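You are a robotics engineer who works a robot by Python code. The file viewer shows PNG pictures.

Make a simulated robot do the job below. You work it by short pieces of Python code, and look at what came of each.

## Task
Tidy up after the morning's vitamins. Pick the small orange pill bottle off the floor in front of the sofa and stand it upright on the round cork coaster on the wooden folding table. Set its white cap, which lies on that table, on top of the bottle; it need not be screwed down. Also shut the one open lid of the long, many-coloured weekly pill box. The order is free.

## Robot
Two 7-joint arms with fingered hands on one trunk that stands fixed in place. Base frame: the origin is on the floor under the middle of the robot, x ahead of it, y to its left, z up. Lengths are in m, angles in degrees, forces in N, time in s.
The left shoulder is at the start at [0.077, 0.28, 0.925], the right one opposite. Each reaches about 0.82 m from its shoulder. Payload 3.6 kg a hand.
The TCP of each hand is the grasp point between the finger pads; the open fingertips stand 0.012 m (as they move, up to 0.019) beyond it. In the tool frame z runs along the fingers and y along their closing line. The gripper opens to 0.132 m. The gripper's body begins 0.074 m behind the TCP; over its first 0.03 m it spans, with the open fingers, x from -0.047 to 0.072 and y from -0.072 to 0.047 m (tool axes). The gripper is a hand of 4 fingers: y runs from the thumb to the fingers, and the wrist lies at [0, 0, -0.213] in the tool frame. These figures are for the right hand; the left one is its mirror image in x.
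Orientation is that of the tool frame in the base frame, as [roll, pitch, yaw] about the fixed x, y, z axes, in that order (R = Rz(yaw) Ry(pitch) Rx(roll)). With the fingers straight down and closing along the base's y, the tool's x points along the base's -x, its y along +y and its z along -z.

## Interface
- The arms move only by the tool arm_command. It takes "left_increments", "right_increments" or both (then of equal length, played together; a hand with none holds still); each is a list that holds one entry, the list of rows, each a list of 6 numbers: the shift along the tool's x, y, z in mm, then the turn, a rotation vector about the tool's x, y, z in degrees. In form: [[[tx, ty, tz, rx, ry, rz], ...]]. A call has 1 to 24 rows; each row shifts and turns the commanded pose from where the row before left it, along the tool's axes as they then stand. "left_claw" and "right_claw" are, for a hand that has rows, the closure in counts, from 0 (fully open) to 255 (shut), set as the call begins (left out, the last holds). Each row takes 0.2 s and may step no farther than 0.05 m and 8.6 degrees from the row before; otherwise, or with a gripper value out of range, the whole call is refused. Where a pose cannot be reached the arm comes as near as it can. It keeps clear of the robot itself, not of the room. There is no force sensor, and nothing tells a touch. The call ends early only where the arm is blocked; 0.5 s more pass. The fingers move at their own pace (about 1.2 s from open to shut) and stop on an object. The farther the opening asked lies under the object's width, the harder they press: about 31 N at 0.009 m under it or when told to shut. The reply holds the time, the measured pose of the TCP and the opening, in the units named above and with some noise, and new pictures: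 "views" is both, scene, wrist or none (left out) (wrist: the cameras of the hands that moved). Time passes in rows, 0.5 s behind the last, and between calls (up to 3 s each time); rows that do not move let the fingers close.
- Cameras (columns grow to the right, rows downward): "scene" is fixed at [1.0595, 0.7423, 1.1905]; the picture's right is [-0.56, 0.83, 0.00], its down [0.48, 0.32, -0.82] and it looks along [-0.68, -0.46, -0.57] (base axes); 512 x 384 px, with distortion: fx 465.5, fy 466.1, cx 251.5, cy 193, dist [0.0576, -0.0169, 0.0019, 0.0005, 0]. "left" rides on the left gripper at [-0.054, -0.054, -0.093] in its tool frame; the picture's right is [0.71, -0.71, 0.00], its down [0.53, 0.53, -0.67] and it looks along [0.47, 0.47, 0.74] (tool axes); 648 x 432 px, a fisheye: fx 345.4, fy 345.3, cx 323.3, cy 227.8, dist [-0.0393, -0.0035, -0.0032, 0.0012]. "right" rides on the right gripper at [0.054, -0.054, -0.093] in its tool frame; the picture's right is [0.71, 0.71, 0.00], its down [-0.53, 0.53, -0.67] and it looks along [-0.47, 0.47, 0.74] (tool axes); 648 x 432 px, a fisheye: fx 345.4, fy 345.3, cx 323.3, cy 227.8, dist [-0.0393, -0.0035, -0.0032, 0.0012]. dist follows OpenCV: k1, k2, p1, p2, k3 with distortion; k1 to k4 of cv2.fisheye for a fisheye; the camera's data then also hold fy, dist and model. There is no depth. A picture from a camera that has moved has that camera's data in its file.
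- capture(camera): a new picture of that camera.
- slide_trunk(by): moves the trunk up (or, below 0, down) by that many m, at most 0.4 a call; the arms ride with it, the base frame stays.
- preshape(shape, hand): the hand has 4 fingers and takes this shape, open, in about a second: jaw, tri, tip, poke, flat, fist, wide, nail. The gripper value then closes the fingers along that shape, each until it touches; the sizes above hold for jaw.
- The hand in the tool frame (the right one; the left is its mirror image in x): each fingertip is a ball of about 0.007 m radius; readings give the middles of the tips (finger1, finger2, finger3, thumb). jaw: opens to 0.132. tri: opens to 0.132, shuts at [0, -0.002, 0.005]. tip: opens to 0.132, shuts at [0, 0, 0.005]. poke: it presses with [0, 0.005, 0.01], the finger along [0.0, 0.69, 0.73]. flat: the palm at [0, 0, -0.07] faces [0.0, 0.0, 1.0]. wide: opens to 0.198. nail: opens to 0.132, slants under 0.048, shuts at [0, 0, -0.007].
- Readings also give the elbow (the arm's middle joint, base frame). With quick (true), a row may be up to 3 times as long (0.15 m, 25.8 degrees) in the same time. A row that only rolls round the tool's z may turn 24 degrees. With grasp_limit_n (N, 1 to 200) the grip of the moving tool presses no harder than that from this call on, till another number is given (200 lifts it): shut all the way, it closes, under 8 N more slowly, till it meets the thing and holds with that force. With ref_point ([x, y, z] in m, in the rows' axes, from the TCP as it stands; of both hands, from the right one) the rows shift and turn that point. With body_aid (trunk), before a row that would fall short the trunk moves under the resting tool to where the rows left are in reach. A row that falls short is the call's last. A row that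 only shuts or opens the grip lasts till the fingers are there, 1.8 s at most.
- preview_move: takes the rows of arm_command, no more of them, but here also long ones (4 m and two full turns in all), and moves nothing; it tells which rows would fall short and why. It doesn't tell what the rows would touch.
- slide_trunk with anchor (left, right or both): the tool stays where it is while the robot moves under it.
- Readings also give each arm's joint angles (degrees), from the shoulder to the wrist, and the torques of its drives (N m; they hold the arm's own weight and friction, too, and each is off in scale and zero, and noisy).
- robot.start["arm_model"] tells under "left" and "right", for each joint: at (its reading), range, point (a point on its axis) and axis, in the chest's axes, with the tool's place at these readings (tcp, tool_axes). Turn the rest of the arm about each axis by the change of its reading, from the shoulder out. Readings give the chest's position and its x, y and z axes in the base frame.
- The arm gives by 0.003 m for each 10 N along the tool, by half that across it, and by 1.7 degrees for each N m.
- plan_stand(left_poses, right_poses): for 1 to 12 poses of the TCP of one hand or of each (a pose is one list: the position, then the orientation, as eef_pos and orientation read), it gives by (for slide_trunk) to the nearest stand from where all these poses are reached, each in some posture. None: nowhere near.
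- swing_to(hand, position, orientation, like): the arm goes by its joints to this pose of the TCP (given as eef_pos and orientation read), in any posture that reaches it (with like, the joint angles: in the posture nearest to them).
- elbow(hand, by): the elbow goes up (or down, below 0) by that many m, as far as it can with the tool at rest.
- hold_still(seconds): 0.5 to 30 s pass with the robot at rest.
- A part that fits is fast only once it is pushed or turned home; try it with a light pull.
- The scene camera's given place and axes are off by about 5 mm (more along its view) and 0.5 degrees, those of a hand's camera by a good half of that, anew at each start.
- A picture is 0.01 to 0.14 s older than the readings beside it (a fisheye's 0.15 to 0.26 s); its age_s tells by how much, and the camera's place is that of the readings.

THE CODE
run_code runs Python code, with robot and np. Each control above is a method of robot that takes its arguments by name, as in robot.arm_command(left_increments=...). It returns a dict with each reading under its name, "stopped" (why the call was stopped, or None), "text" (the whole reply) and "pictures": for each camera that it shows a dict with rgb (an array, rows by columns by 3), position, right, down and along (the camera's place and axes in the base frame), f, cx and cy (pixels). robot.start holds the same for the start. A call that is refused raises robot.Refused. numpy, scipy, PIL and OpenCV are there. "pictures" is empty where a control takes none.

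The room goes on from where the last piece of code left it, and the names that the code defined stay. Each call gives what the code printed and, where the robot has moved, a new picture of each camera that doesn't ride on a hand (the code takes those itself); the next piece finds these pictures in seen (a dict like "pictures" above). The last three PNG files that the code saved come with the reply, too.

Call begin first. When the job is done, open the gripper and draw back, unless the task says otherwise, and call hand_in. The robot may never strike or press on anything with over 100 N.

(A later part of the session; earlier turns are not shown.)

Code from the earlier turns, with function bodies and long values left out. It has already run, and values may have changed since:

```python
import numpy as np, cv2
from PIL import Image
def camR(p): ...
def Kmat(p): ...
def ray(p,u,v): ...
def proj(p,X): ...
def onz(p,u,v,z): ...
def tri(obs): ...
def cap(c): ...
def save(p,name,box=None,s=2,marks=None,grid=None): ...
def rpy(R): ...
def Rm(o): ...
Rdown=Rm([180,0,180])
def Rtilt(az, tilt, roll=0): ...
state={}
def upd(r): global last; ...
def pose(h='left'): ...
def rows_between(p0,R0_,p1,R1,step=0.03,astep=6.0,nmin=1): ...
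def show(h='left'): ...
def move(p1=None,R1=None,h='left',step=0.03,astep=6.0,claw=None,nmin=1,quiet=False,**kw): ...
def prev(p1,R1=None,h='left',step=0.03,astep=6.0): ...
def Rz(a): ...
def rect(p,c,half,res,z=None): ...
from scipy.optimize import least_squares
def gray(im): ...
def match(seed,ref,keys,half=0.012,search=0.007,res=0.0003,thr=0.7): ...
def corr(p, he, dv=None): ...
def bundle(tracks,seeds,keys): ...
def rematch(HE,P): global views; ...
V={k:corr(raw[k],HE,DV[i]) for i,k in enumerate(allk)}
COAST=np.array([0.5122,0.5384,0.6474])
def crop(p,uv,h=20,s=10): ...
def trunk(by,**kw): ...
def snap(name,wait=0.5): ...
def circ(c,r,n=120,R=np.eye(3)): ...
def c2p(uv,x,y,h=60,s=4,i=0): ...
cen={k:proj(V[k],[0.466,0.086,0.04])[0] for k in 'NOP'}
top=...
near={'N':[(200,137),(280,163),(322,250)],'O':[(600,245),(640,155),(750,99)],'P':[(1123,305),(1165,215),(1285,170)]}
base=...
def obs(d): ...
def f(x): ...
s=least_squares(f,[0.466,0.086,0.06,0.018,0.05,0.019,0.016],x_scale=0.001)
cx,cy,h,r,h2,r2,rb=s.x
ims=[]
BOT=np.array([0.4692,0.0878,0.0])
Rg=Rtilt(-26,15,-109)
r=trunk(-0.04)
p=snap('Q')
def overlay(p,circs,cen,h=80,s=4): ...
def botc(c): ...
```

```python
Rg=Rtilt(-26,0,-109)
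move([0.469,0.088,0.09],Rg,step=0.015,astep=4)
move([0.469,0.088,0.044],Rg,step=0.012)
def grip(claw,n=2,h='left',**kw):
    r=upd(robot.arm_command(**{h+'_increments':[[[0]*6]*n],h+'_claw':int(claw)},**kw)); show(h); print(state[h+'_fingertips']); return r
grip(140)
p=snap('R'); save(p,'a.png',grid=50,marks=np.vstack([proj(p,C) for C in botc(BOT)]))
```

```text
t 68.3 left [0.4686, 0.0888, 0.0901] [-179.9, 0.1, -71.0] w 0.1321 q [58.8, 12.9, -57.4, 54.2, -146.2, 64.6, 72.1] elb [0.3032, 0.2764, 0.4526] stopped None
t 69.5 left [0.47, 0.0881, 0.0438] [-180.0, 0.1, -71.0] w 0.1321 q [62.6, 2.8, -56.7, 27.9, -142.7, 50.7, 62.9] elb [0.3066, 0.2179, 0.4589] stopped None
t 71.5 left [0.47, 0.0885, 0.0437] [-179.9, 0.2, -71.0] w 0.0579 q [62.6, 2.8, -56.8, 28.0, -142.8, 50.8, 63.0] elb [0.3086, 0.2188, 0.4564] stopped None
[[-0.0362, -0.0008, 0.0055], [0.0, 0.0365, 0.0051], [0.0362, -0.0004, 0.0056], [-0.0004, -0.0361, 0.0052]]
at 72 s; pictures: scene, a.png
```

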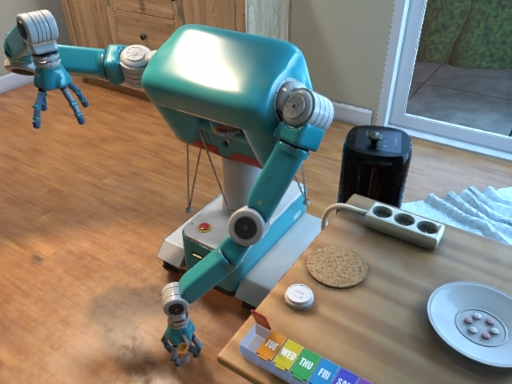

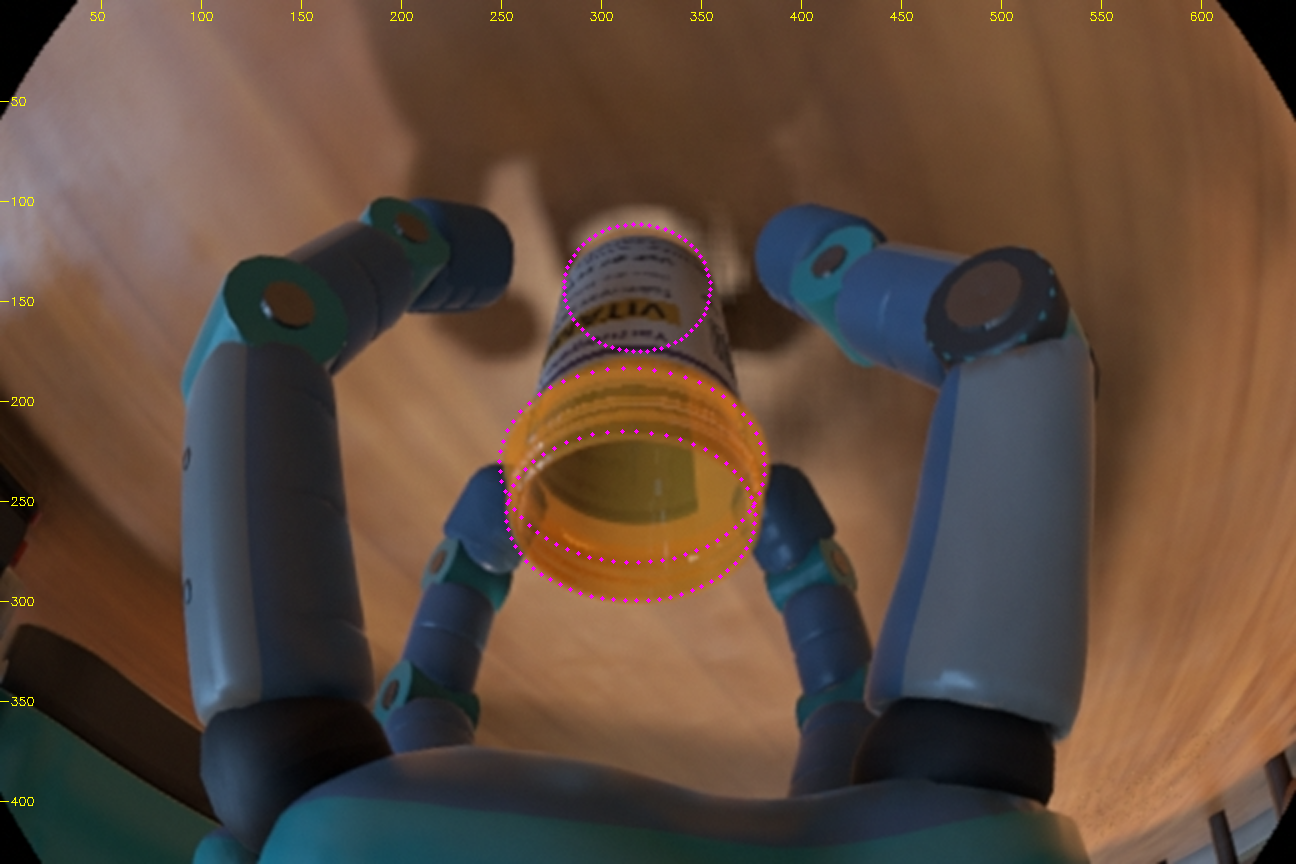

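```python
move([0.4692,0.0880,0.044],Rg)
grip(255,n=6,grasp_limit_n=7)
grip(255,n=3)
p=snap('S'); save(p,'a.png',grid=50,marks=np.vstack([proj(p,C) for C in botc(BOT)]))
```

```text
t 72.5 left [0.4706, 0.087, 0.0446] [-179.9, 0.2, -71.0] w 0.0581 q [62.5, 2.9, -56.8, 28.5, -143.0, 51.0, 63.4] elb [0.3061, 0.2191, 0.4584] stopped None
t 74.9 left [0.4706, 0.0873, 0.0445] [-179.9, 0.2, -71.0] w 0.0272 q [62.5, 2.9, -56.8, 28.5, -143.0, 51.0, 63.3] elb [0.3061, 0.2191, 0.4584] stopped None
[[-0.0213, -0.0005, 0.0048], [0.0006, 0.0238, 0.0057], [0.0207, 0.0004, 0.0049], [-0.0002, -0.0189, 0.0046]]
t 75.6 left [0.4706, 0.0872, 0.0445] [-179.9, 0.2, -71.0] w 0.0272 q [62.5, 2.9, -56.8, 28.5, -143.0, 51.0, 63.3] elb [0.3061, 0.2191, 0.4584] stopped None
[[-0.0213, -0.0005, 0.0048], [0.0006, 0.0238, 0.0057], [0.0207, 0.0004, 0.0049], [-0.0002, -0.0189, 0.0046]]
at 76 s; pictures: scene, a.png
```

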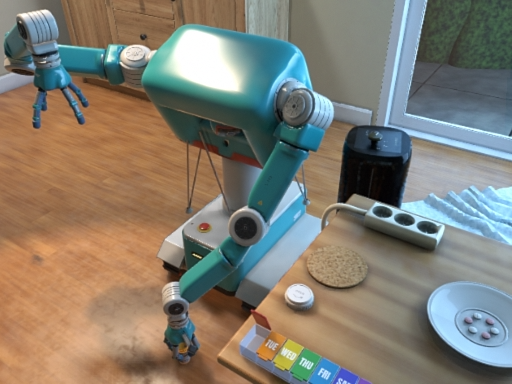

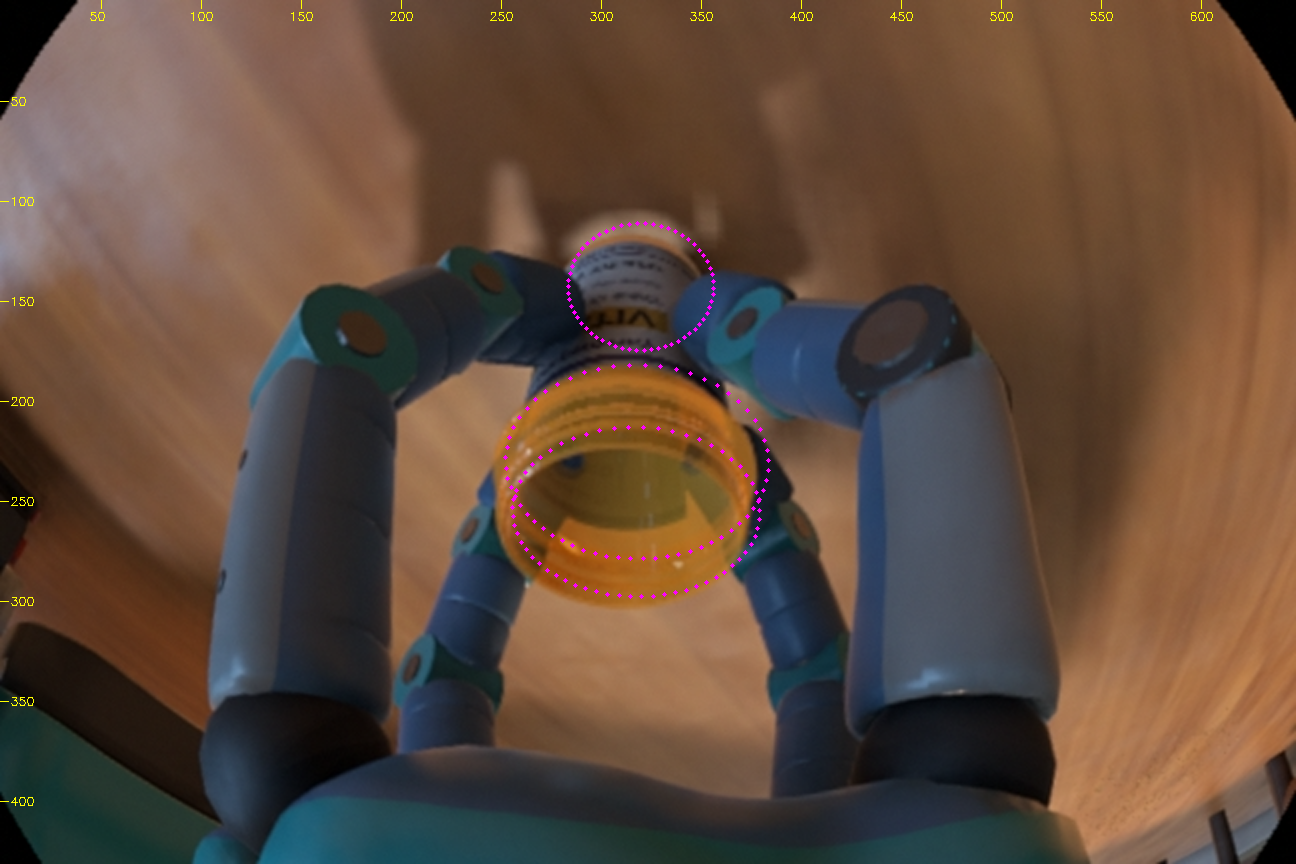

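```python
GRASP_Z=pose()[0][2]
move([0.4700,0.0875,0.06],Rg,step=0.006)
move([0.468,0.085,0.10],Rg,step=0.012)
print(state['left_fingertips'])
p=snap('T'); save(p,'a.png',grid=50)
```

```text
t 77.3 left [0.468, 0.0871, 0.0599] [179.8, -0.4, -71.1] w 0.0272 q [60.2, 8.1, -57.5, 41.0, -144.3, 56.7, 67.4] elb [0.3067, 0.2484, 0.4509] stopped None
t 78.6 left [0.4695, 0.0853, 0.1003] [-179.8, 0.2, -71.1] w 0.0272 q [59.0, 13.9, -57.8, 57.4, -145.9, 66.7, 73.5] elb [0.3046, 0.2793, 0.4496] stopped None
[[-0.0213, -0.0005, 0.0048], [0.0006, 0.0238, 0.0057], [0.0207, 0.0004, 0.0049], [-0.0002, -0.0189, 0.0046]]
at 79 s; pictures: scene, a.png
```

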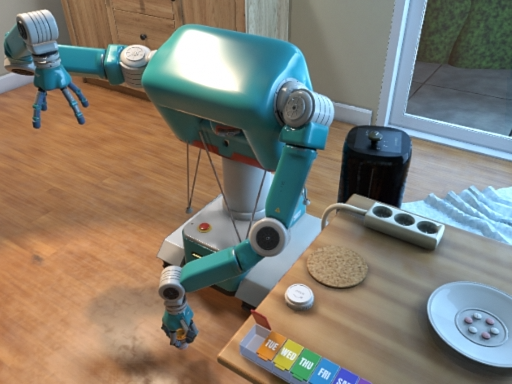

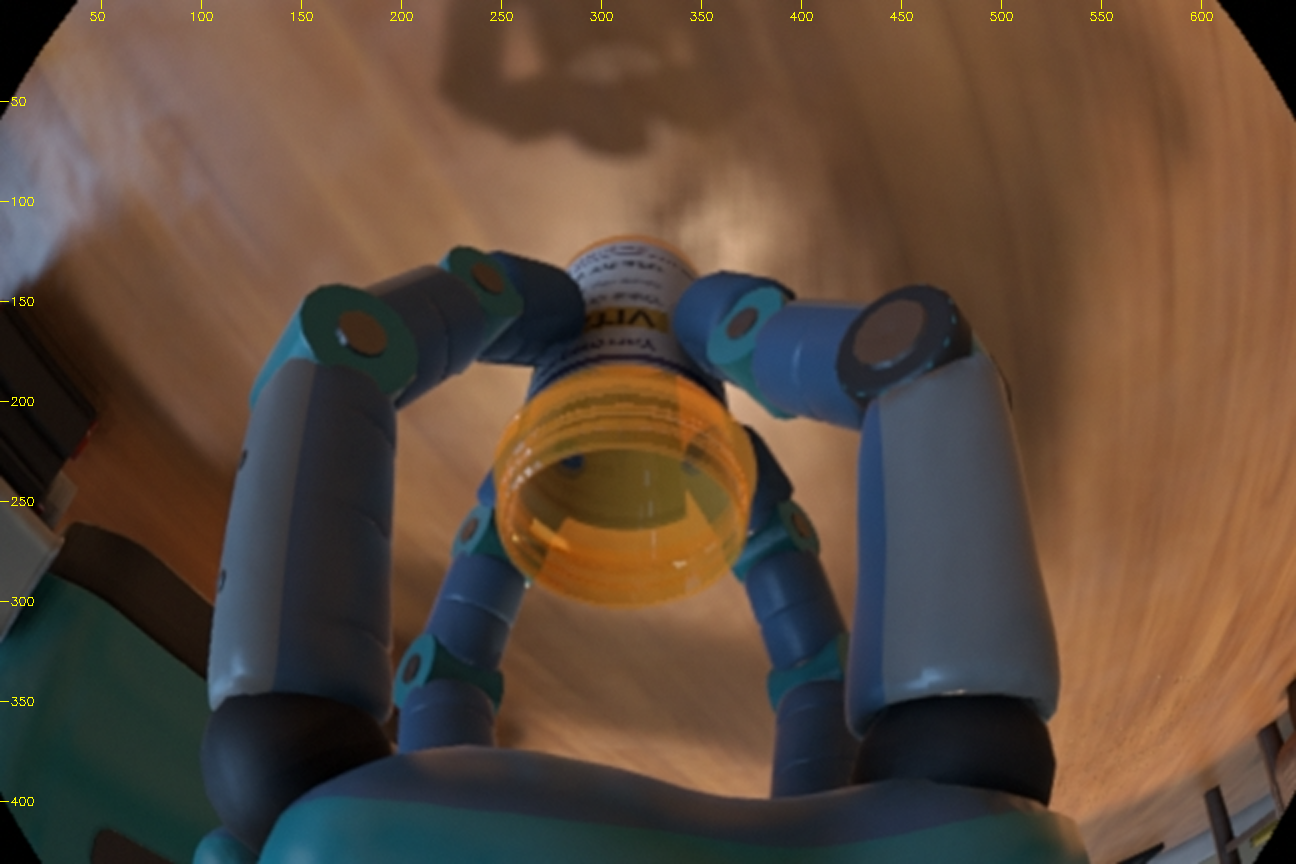

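```python
move([0.455,0.07,0.13],Rg,step=0.015)
r=trunk(0.1); print(r['stopped'])
r=trunk(0.1); print(r['stopped'])
```

```text
t 80.1 left [0.4546, 0.0708, 0.1288] [179.7, 0.0, -71.0] w 0.0272 q [58.1, 15.8, -58.0, 67.6, -146.8, 73.4, 78.2] elb [0.3012, 0.2942, 0.4498] stopped None
t 81.8 left [0.4539, 0.0709, 0.2284] [179.7, 0.0, -71.0] w 0.0271 q [56.1, 12.1, -64.9, 57.1, -138.4, 67.4, 76.4] elb [0.2994, 0.2754, 0.5746] stopped None
t 81.8 right [0.419, -0.2816, 0.782] [179.7, 0.0, -180.0] w 0.1315 q [89.1, 75.5, -32.5, 120.2, 110.9, -114.8, -18.8] elb [0.3101, -0.5148, 0.8633] stopped None
[0.0679, 0.0, 0.8218] [[0.948, 0.0, -0.3183], [0.0, 1.0, 0.0001], [0.3183, -0.0001, 0.948]] [-0.1, 0.576]
None
t 83.6 left [0.4535, 0.0695, 0.3281] [179.6, -0.4, -70.9] w 0.0271 q [55.1, 7.5, -72.5, 45.1, -128.1, 60.5, 72.4] elb [0.2925, 0.2506, 0.7032] stopped None
t 83.6 right [0.4196, -0.2817, 0.8805] [-180.0, 0.2, -180.0] w 0.1315 q [83.2, 70.7, -36.0, 114.9, 106.3, -115.0, -23.0] elb [0.2906, -0.5066, 0.9668] stopped None
[0.0413, -0.0, 0.9242] [[0.9821, 0.0, -0.1885], [0.0, 1.0, 0.0001], [0.1885, -0.0001, 0.9821]] [-0.2, 0.476]
None
at 84 s; pictures: scene
```

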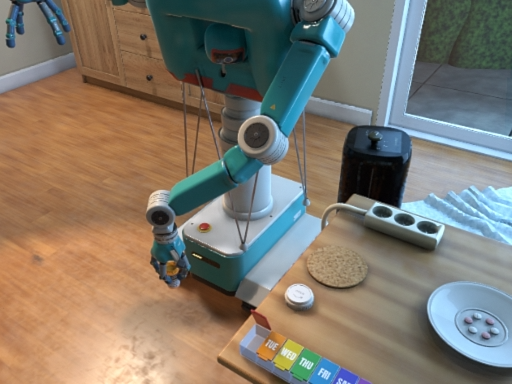

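```python
for pp in [[0.46,0.09,0.46],[0.465,0.13,0.60],[0.47,0.22,0.76]]:
    r=prev(pp,Rg)
    if 'every row is in reach' not in r: break
    move(pp,Rg,step=0.025)
r=prev([0.51,0.53,0.76],Rg)
p=snap('U'); save(p,'a.png',grid=50)
```

```text
every row is in reach
left fingertips at the last pose, as now bent (base frame): [[0.453, 0.109, 0.456], [0.438, 0.082, 0.456], [0.467, 0.069, 0.456], [0.478, 0.095, 0.455]]
t 85.3 left [0.4604, 0.0891, 0.4639] [180.0, 0.1, -71.0] w 0.0271 q [60.3, 24.8, -68.5, 81.1, -125.0, 80.4, 85.5] elb [0.3256, 0.3358, 0.7437] stopped None
every row is in reach
left fingertips at the last pose, as now bent (base frame): [[0.457, 0.149, 0.593], [0.442, 0.122, 0.592], [0.47, 0.11, 0.593], [0.482, 0.136, 0.592]]
t 87.5 left [0.4635, 0.1304, 0.5981] [180.0, 0.1, -71.1] w 0.0271 q [66.8, 37.6, -59.7, 100.6, -113.7, 94.4, 89.7] elb [0.3439, 0.391, 0.8035] stopped None
every row is in reach
left fingertips at the last pose, as now bent (base frame): [[0.462, 0.238, 0.755], [0.447, 0.21, 0.755], [0.476, 0.198, 0.755], [0.487, 0.224, 0.754]]
t 89.6 left [0.4691, 0.2182, 0.76] [180.0, 0.1, -71.1] w 0.027 q [80.3, 58.8, -52.8, 109.8, -90.0, 101.5, 86.1] elb [0.3301, 0.4658, 0.918] stopped None
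every row is in reach
left fingertips at the last pose, as now bent (base frame): [[0.502, 0.55, 0.756], [0.487, 0.523, 0.756], [0.516, 0.51, 0.756], [0.527, 0.536, 0.755]]
at 90 s; pictures: scene, a.png
```

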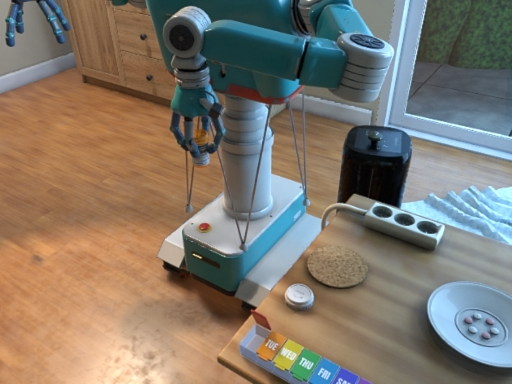

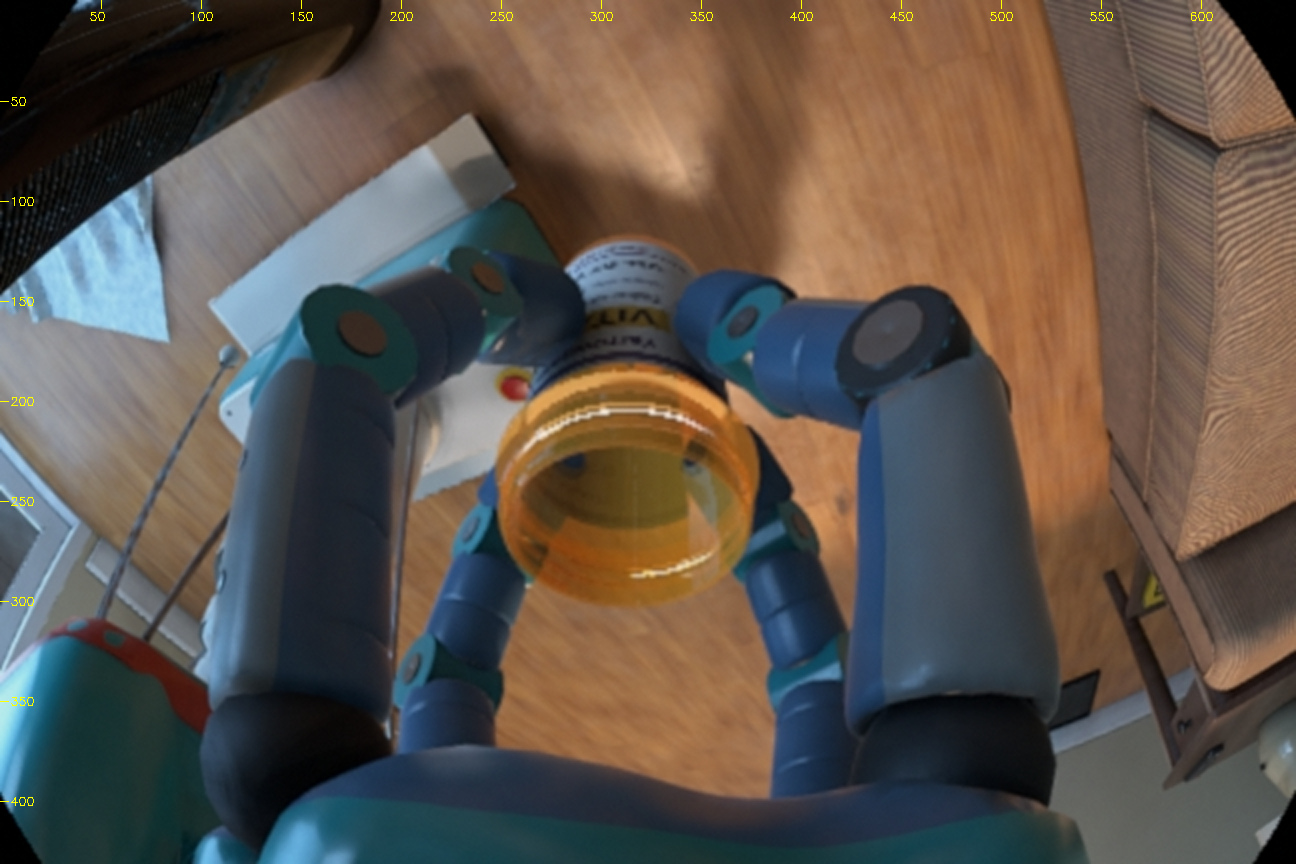

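```python
off=Rg@np.array([-0.0003,0.0024,0])
T=COAST-off+[0,0,GRASP_Z]; print(T)
move([T[0],T[1],0.76],Rg,step=0.025)
move(T+[0,0,0.012],Rg,step=0.012)
p=snap('W'); 
save(p,'a.png',grid=50,marks=np.vstack([proj(p,circ(COAST,0.0495,60)),proj(p,circ(COAST,0.015,30))]))
s=cap('scene'); save(s,'b.png',(270,180,400,310),6,grid=10)
```

```text
[0.5146 0.5389 0.6919]
t 93.2 left [0.5129, 0.5401, 0.7618] [-179.7, 0.3, -70.7] w 0.0267 q [66.7, 84.0, -47.0, 76.8, -88.5, 95.4, 28.6] elb [0.2234, 0.5573, 0.9469] stopped None
t 94.7 left [0.5161, 0.5376, 0.7034] [-179.7, -0.2, -71.1] w 0.0269 q [61.1, 81.7, -48.3, 76.9, -89.9, 88.3, 28.3] elb [0.223, 0.5565, 0.9257] stopped None
at 95 s; pictures: scene, a.png, b.png
```

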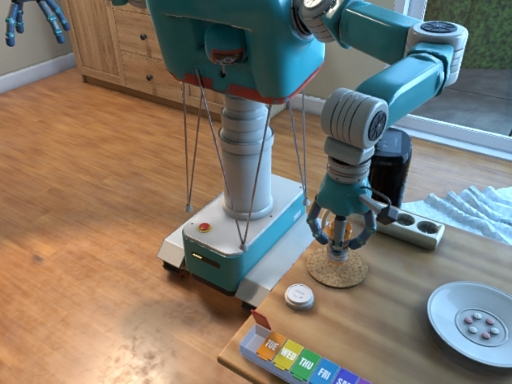

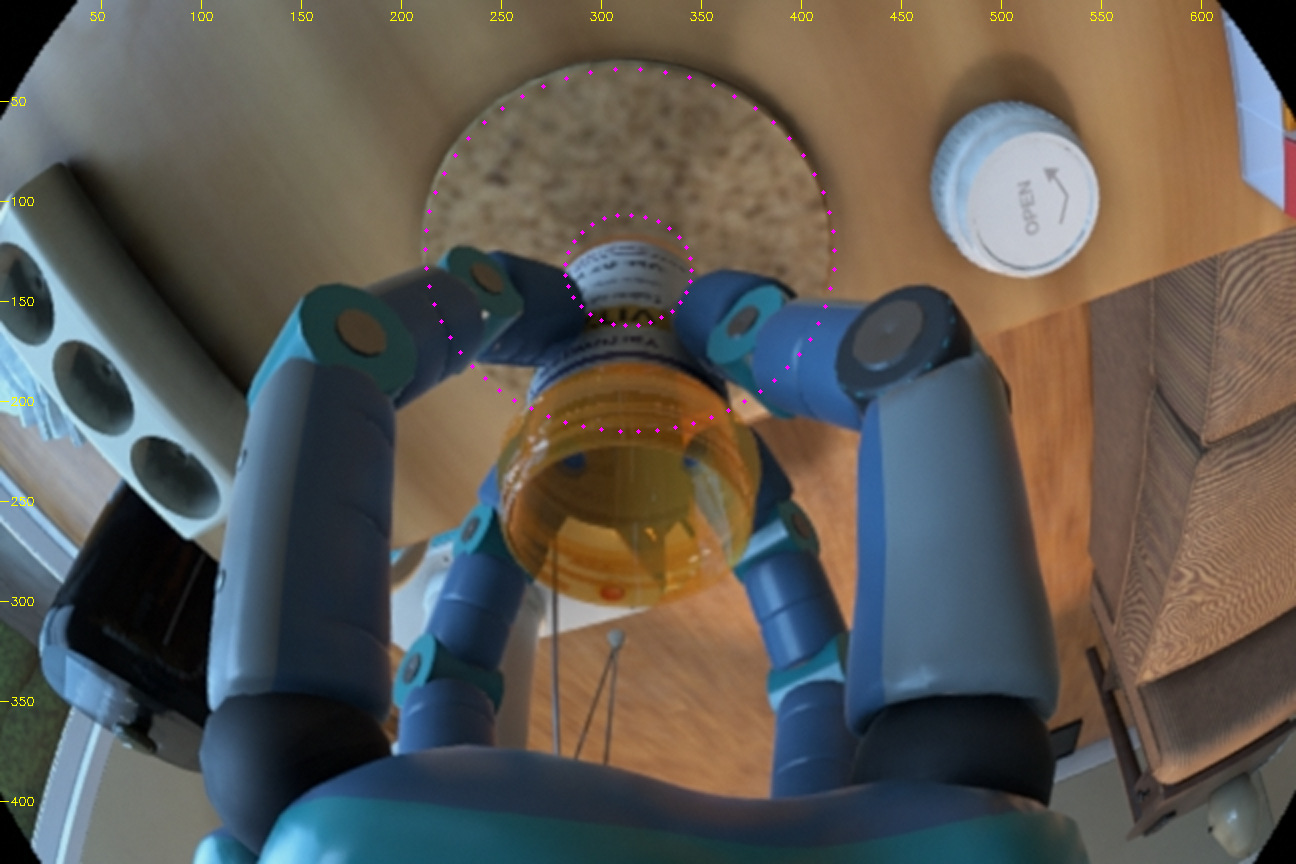

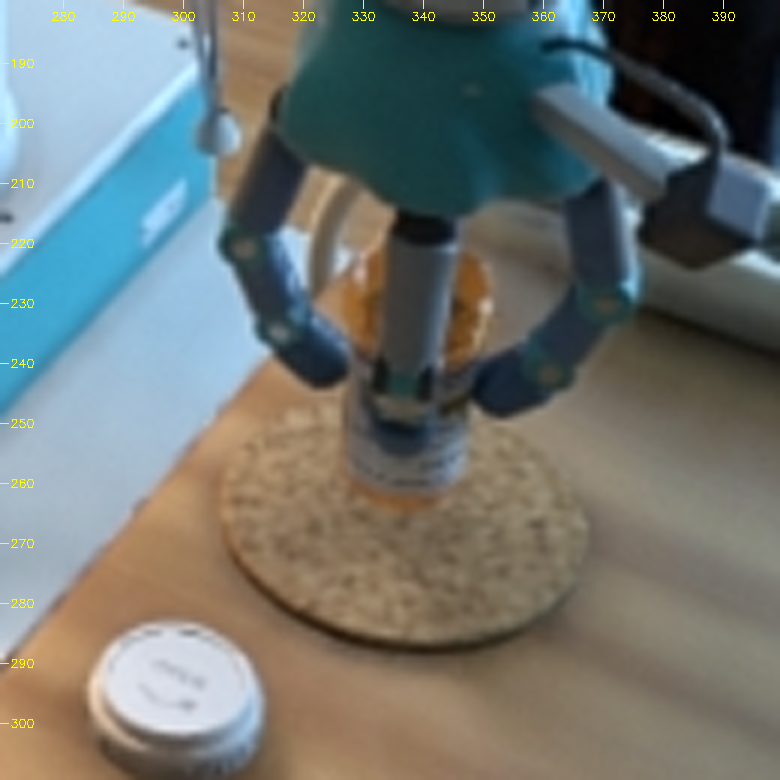

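```python
def rel(d,h='left',n=1,claw=None,**kw):
    p0,R=pose(h); dd=R.T@np.array(d,float)/n*1000
    a={h+'_increments':[[[*dd.tolist(),0,0,0]]*n]}
    if claw is not None: a[h+'_claw']=int(claw)
    r=upd(robot.arm_command(**a,**kw))
    print(state[h+'_eef_pos'],state[h+'_orientation'],state[h+'_gripper_width'],state[h+'_joint torques'],r['stopped'])
    return r
def shift(a,b,box):
    x0,y0,x1,y1=box
    A=cv2.cvtColor(a['rgb'],cv2.COLOR_RGB2GRAY).astype(np.float32);B=cv2.cvtColor(b['rgb'],cv2.COLOR_RGB2GRAY).astype(np.float32)
    m=8; s=cv2.matchTemplate(B[y0-m:y1+m,x0-m:x1+m],A[y0:y1,x0:x1],cv2.TM_CCOEFF_NORMED)
    _,mx,_,(x,y)=cv2.minMaxLoc(s)
    if x in(0,2*m) or y in (0,2*m): return None
    dx=0.5*(s[y,x-1]-s[y,x+1])/(s[y,x-1]-2*s[y,x]+s[y,x+1]); dy=0.5*(s[y-1,x]-s[y+1,x])/(s[y-1,x]-2*s[y,x]+s[y+1,x])
    return round(float(x+dx-m),2),round(float(y+dy-m),2),round(mx,2)
ref=V['W']; pr=ref
for dz in [-0.005,-0.003,-0.0015,-0.0015,-0.001]:
    rel([0,0,dz]); p=cap('left'); print('   bottle',shift(ref,p,(296,124,334,178)),'cork',shift(pr,p,(270,50,360,105))); pr=p
s=cap('scene'); save(s,'b.png',(270,180,400,310),6,grid=10)
```

```text
[0.516, 0.5388, 0.6993] [179.8, -0.3, -71.1] 0.0273 [10.99, 9.26, 5.23, -0.29, -0.03, 0.12, -0.05] None
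   bottle (-0.09, -0.06, 1.0) cork (-1.01, 3.26, 0.9)
[0.5154, 0.5366, 0.6964] [179.7, -0.3, -71.1] 0.0273 [10.72, 9.66, 5.4, 0.29, -0.01, 0.0, -0.01] None
   bottle (-0.04, -0.04, 1.0) cork (0.18, 2.51, 0.93)
[0.5155, 0.5365, 0.6936] [179.7, -0.3, -71.1] 0.0273 [11.21, 10.29, 5.41, 0.46, -0.03, -0.09, 0.01] None
   bottle (-0.19, 0.09, 0.98) cork (-1.17, 2.61, 0.97)
[0.5147, 0.5377, 0.6914] [179.8, -0.3, -71.1] 0.0273 [10.6, 9.49, 5.19, 0.27, -0.02, -0.02, -0.02] None
   bottle (-0.21, 0.1, 0.98) cork (2.08, 1.33, 0.98)
[0.5156, 0.5375, 0.6909] [179.7, -0.3, -71.1] 0.0277 [11.13, 9.96, 5.41, -0.05, -0.03, -0.01, 0.02] None
   bottle (-0.27, 0.08, 0.98) cork (-1.87, -0.08, 0.98)
at 99 s; pictures: scene, b.png
```

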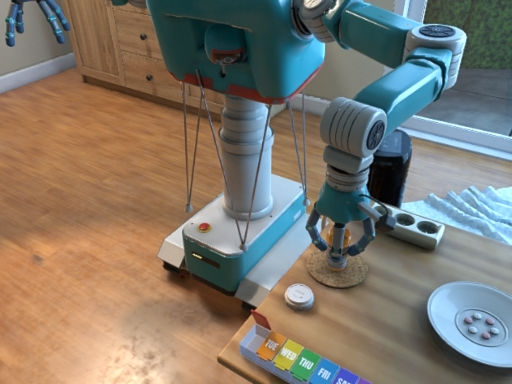

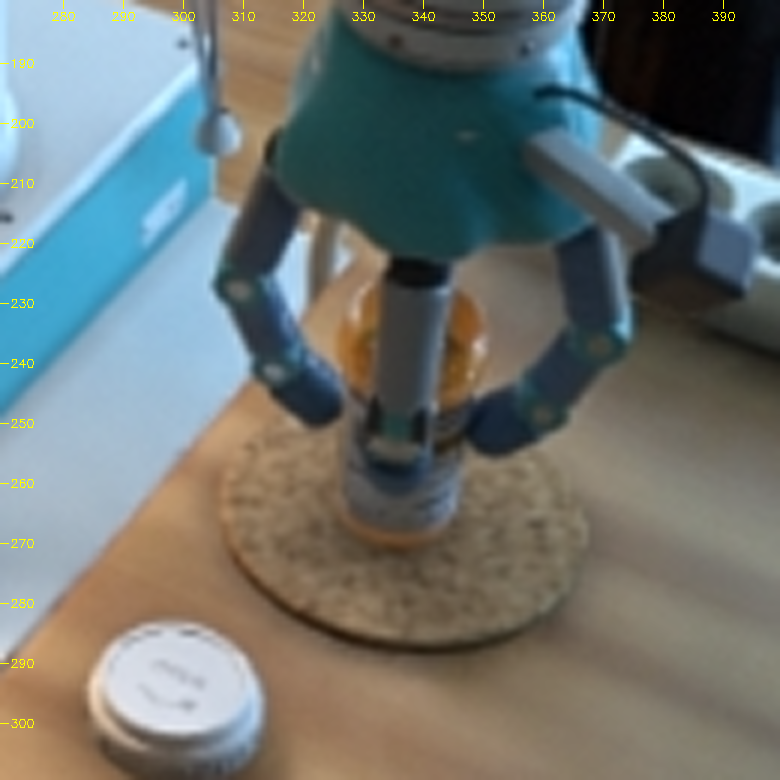

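```python
for i in range(4):
    rel([0,0,-0.001]); p=cap('left'); sb=shift(ref,p,(296,124,334,178)); print('   bottle',sb,'cork',shift(pr,p,(270,50,360,105))); pr=p
    if sb is None or np.hypot(sb[0],sb[1])>0.8 or state['left_joint torques'][0]<9.8: break
s=cap('scene'); save(s,'b.png',(270,180,400,310),6,grid=10); save(p,'a.png')
```

```text
[0.5162, 0.5385, 0.6906] [179.8, -0.3, -71.1] 0.0277 [11.29, 9.55, 5.19, 0.27, -0.09, 0.0, -0.1] None
   bottle (-0.26, 0.11, 0.98) cork (1.45, 0.62, 0.98)
[0.5163, 0.5376, 0.6897] [179.8, -0.3, -71.1] 0.0276 [10.14, 9.85, 5.09, 0.35, 0.01, -0.05, 0.01] None
   bottle (-0.42, 0.34, 0.96) cork (-1.95, 0.24, 0.99)
[0.5163, 0.5371, 0.6886] [179.9, -0.2, -71.1] 0.0277 [9.09, 9.41, 4.47, 0.02, -0.07, -0.02, 0.0] None
   bottle (-0.64, 1.03, 0.96) cork (1.23, -0.15, 0.99)
at 101 s; pictures: scene, b.png, a.png
```

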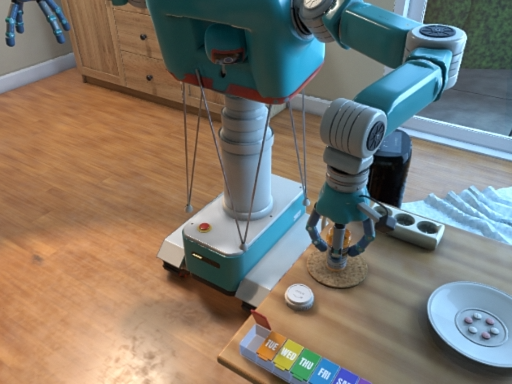

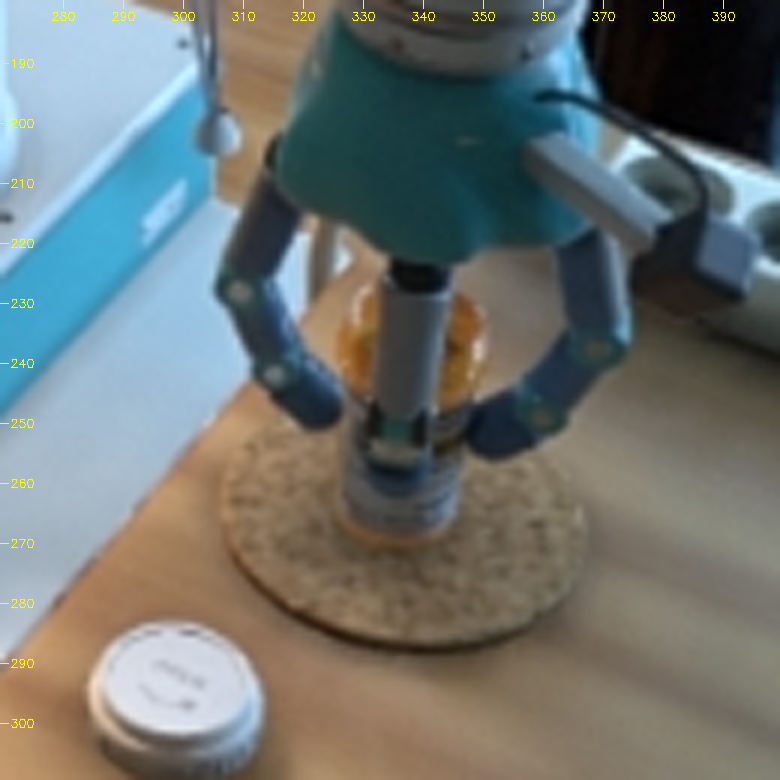

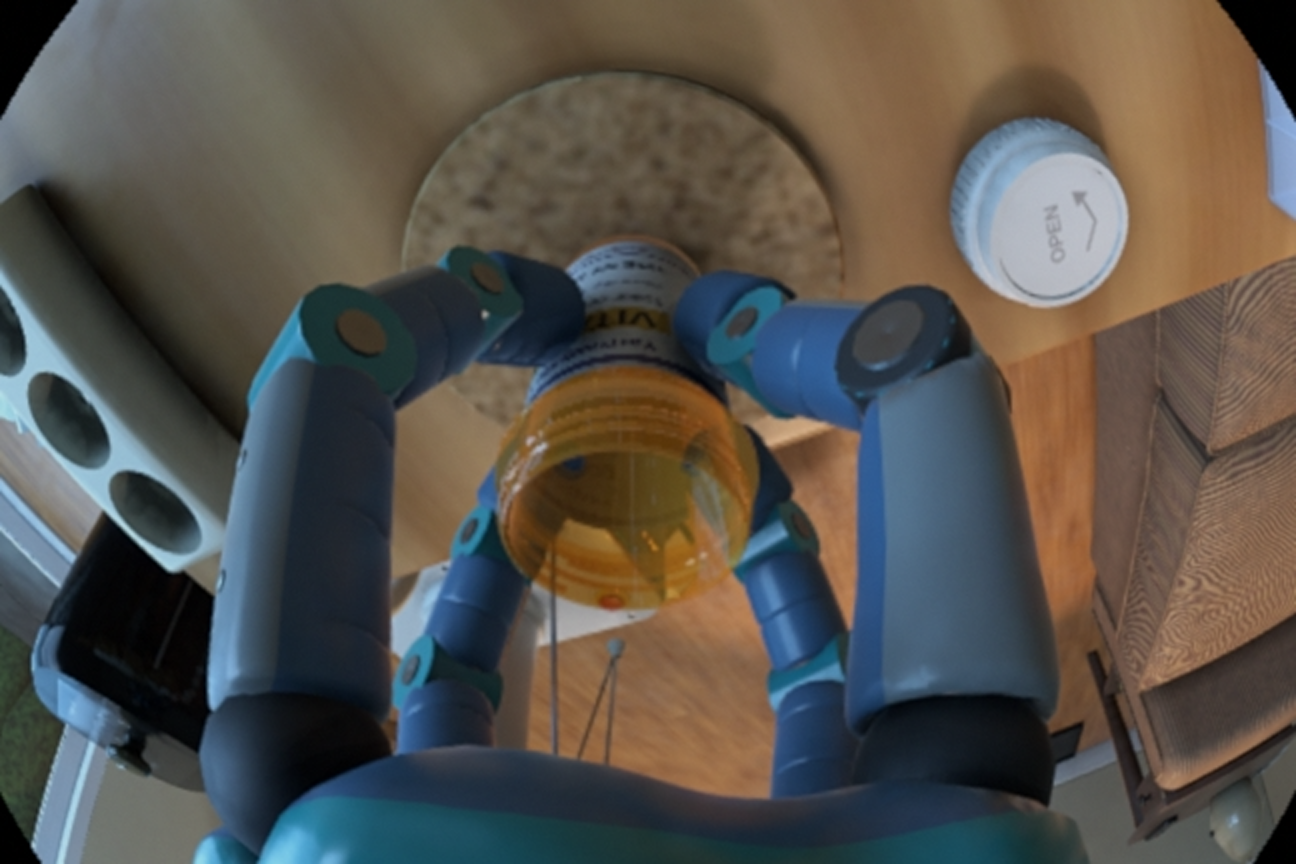

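```python
grip(175,n=4)
p=snap('X1')
grip(90,n=3)
p=snap('X2'); save(p,'a.png',grid=50)
s=cap('scene'); save(s,'b.png',(270,180,400,310),6,grid=10)
```

```text
t 102.7 left [0.5164, 0.5381, 0.6885] [179.8, -0.2, -71.1] w 0.0403 q [60.2, 80.5, -48.8, 75.9, -90.3, 87.1, 27.9] elb [0.2301, 0.5535, 0.9181] stopped None
[[-0.0263, 0.0003, 0.0044], [0.0, 0.0276, 0.0049], [0.0276, 0.0001, 0.0047], [0.0004, -0.0271, 0.0059]]
t 104.6 left [0.5164, 0.5381, 0.6885] [179.8, -0.2, -71.1] w 0.0845 q [60.2, 80.5, -48.8, 75.9, -90.3, 87.1, 27.9] elb [0.2301, 0.5535, 0.9181] stopped None
[[-0.0484, -0.0001, 0.0049], [0.0002, 0.0493, 0.0057], [0.0494, 0.0001, 0.0049], [-0.0003, -0.0489, 0.0051]]
at 105 s; pictures: scene, a.png, b.png
```

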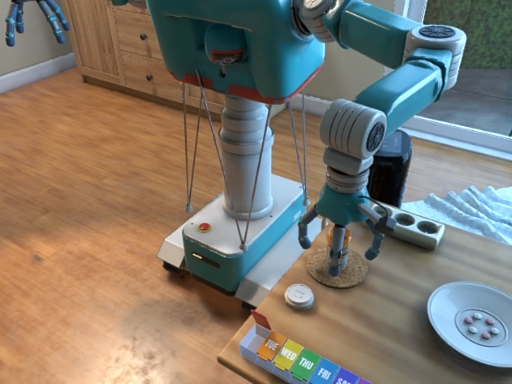

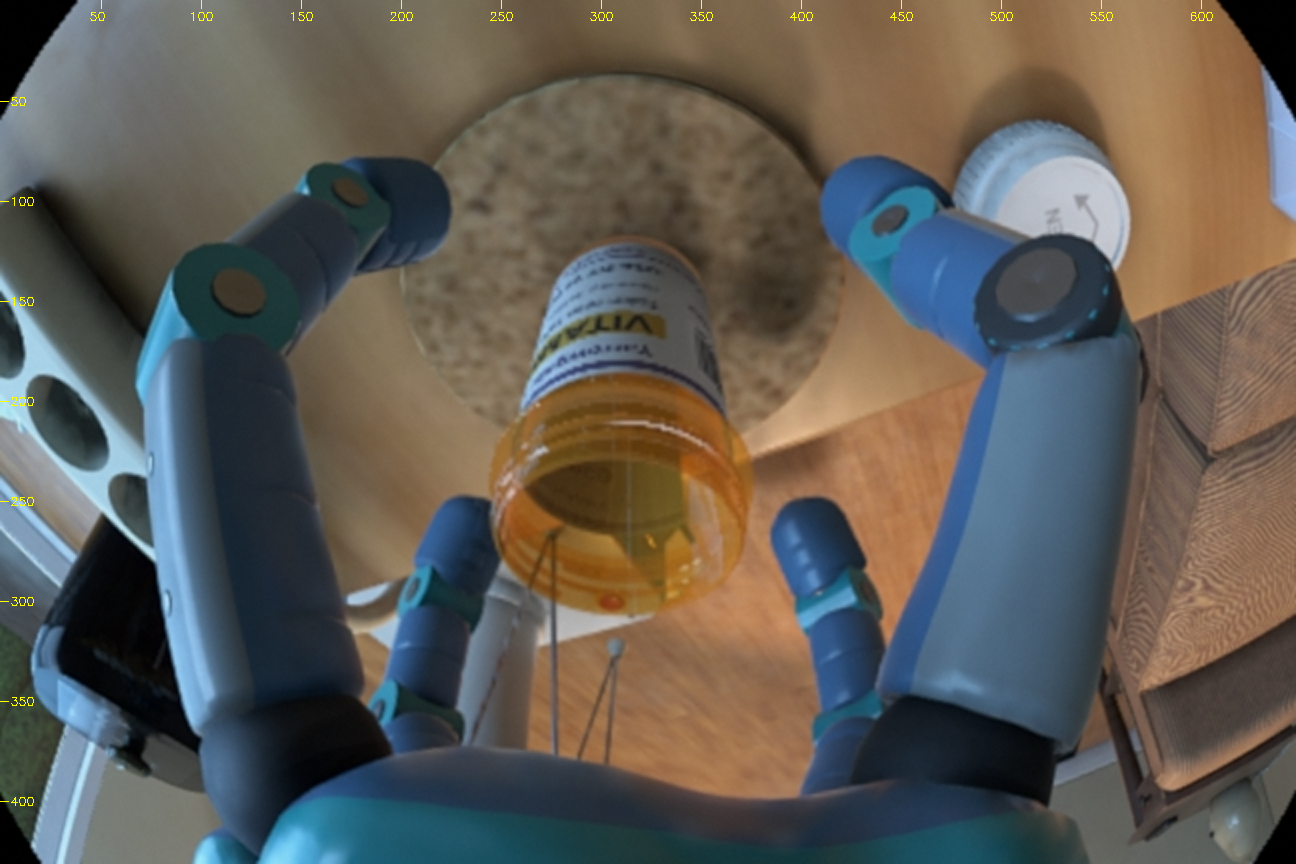

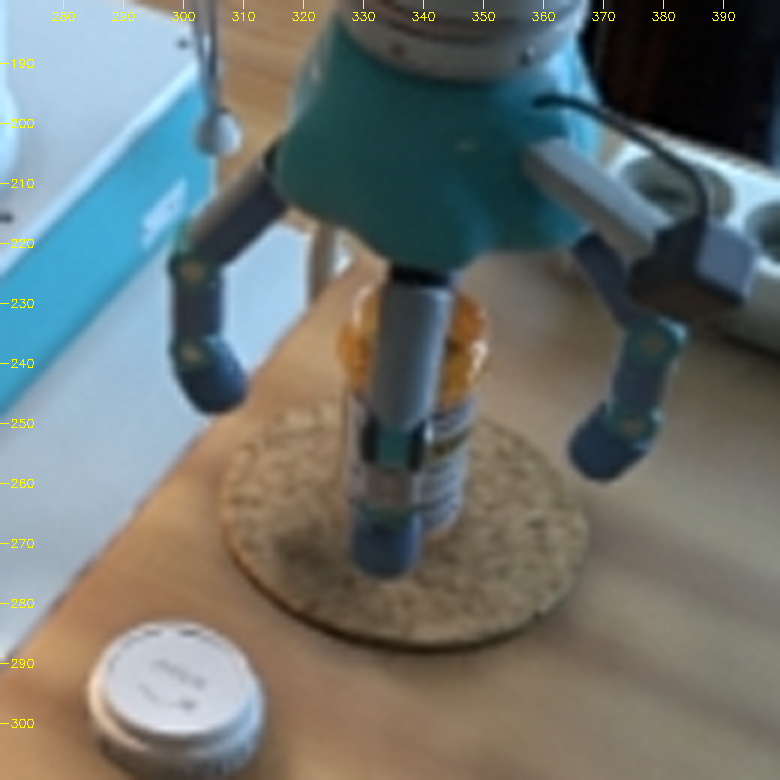

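```python
rel([0,0,0.06],n=6)
pp=[0.5135,0.5375,0.748]
for nm,a in [('Y1',135),('Y2',45),('Y3',-45),('Y4',215)]:
    pass
for nm,a in [('Y1',215),('Y2',135),('Y3',45),('Y4',-45)]:
    move(pp,Rz(a)@Rdown,astep=8); snap(nm)
BC=np.array([0.5130,0.5372,0.6465])
ims=[overlay(V[k],botc(BC),proj(V[k],BC+[0,0,0.05])[0],80,4) for k in ['Y1','Y2','Y3','Y4']]
Image.fromarray(np.vstack([np.hstack(ims[:2]),np.hstack(ims[2:])])).save('a.png')
s=cap('scene'); save(s,'b.png',(270,180,400,310),6,grid=10)
```

```text
[0.5151, 0.5378, 0.747] [179.8, -0.2, -71.1] 0.0845 [10.18, 9.62, 5.11, 0.01, 0.01, -0.04, 0.03] None
t 110.1 left [0.5144, 0.5367, 0.7501] [179.9, 0.1, 35.0] w 0.0845 q [67.2, 83.9, -49.5, 76.7, -87.5, 93.6, 134.3] elb [0.2234, 0.5581, 0.9427] stopped None
t 113.0 left [0.5129, 0.5385, 0.7482] [-179.9, 0.1, -45.1] w 0.0845 q [66.0, 84.1, -48.3, 77.3, -88.1, 93.5, 54.4] elb [0.2225, 0.5582, 0.9423] stopped None
t 116.2 left [0.513, 0.5379, 0.7474] [-179.9, 0.0, -134.9] w 0.0845 q [65.4, 83.5, -47.1, 77.1, -88.5, 94.0, -35.4] elb [0.2268, 0.5582, 0.9407] stopped None
t 119.5 left [0.5131, 0.5368, 0.7487] [-179.8, -0.1, 134.8] w 0.0845 q [65.0, 83.3, -46.2, 77.3, -89.0, 94.6, -125.4] elb [0.2262, 0.555, 0.9392] stopped None
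at 120 s; pictures: scene, a.png, b.png
```

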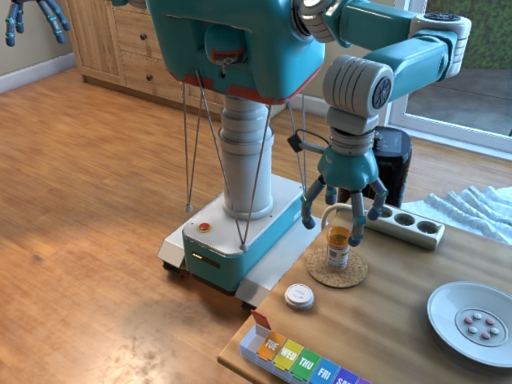

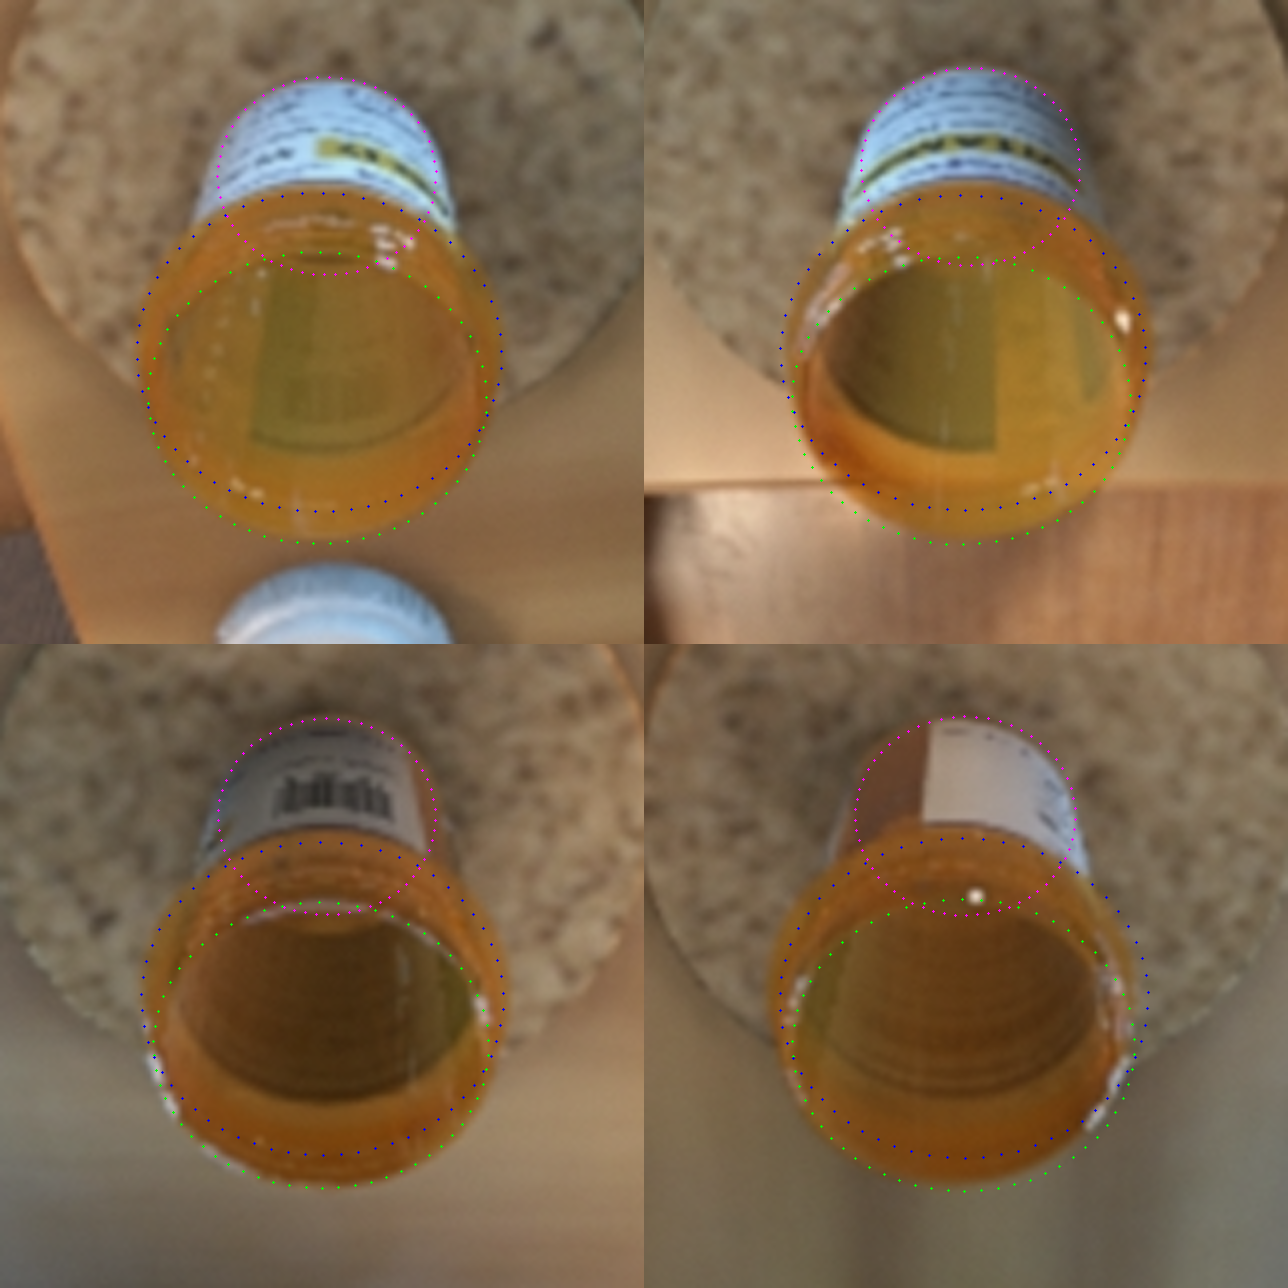

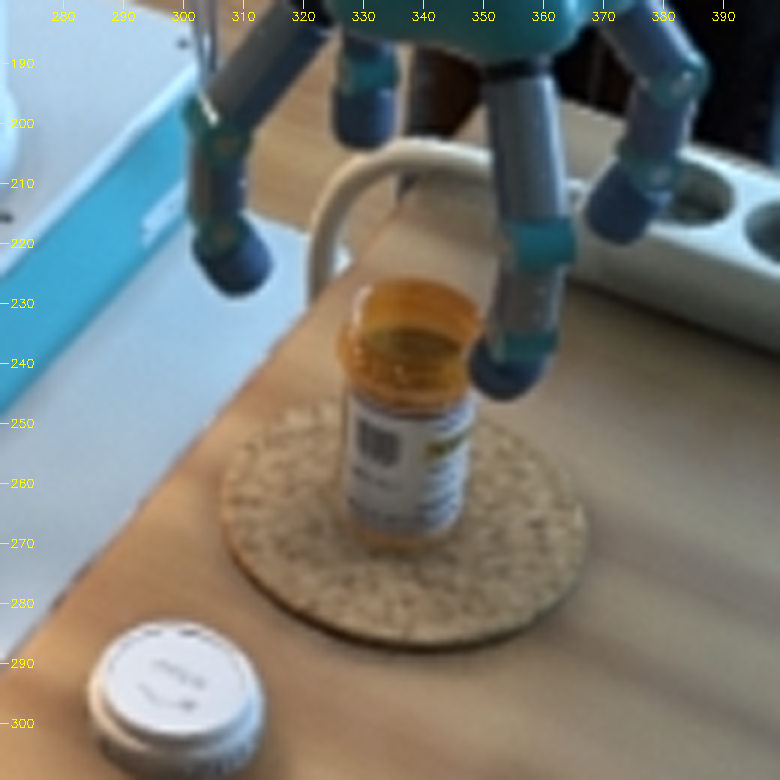

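```python
BC=np.array([0.5140,0.5370,0.6465])
save(V['C'],'a.png',(155,145,275,275),8,grid=10)
save(V['G'],'b.png',(295,220,405,320),8,grid=10)
save(V['D'],'c.png',(35,50,135,180),8,grid=10)
```

```text
at 120 s; pictures: a.png, b.png, c.png
```

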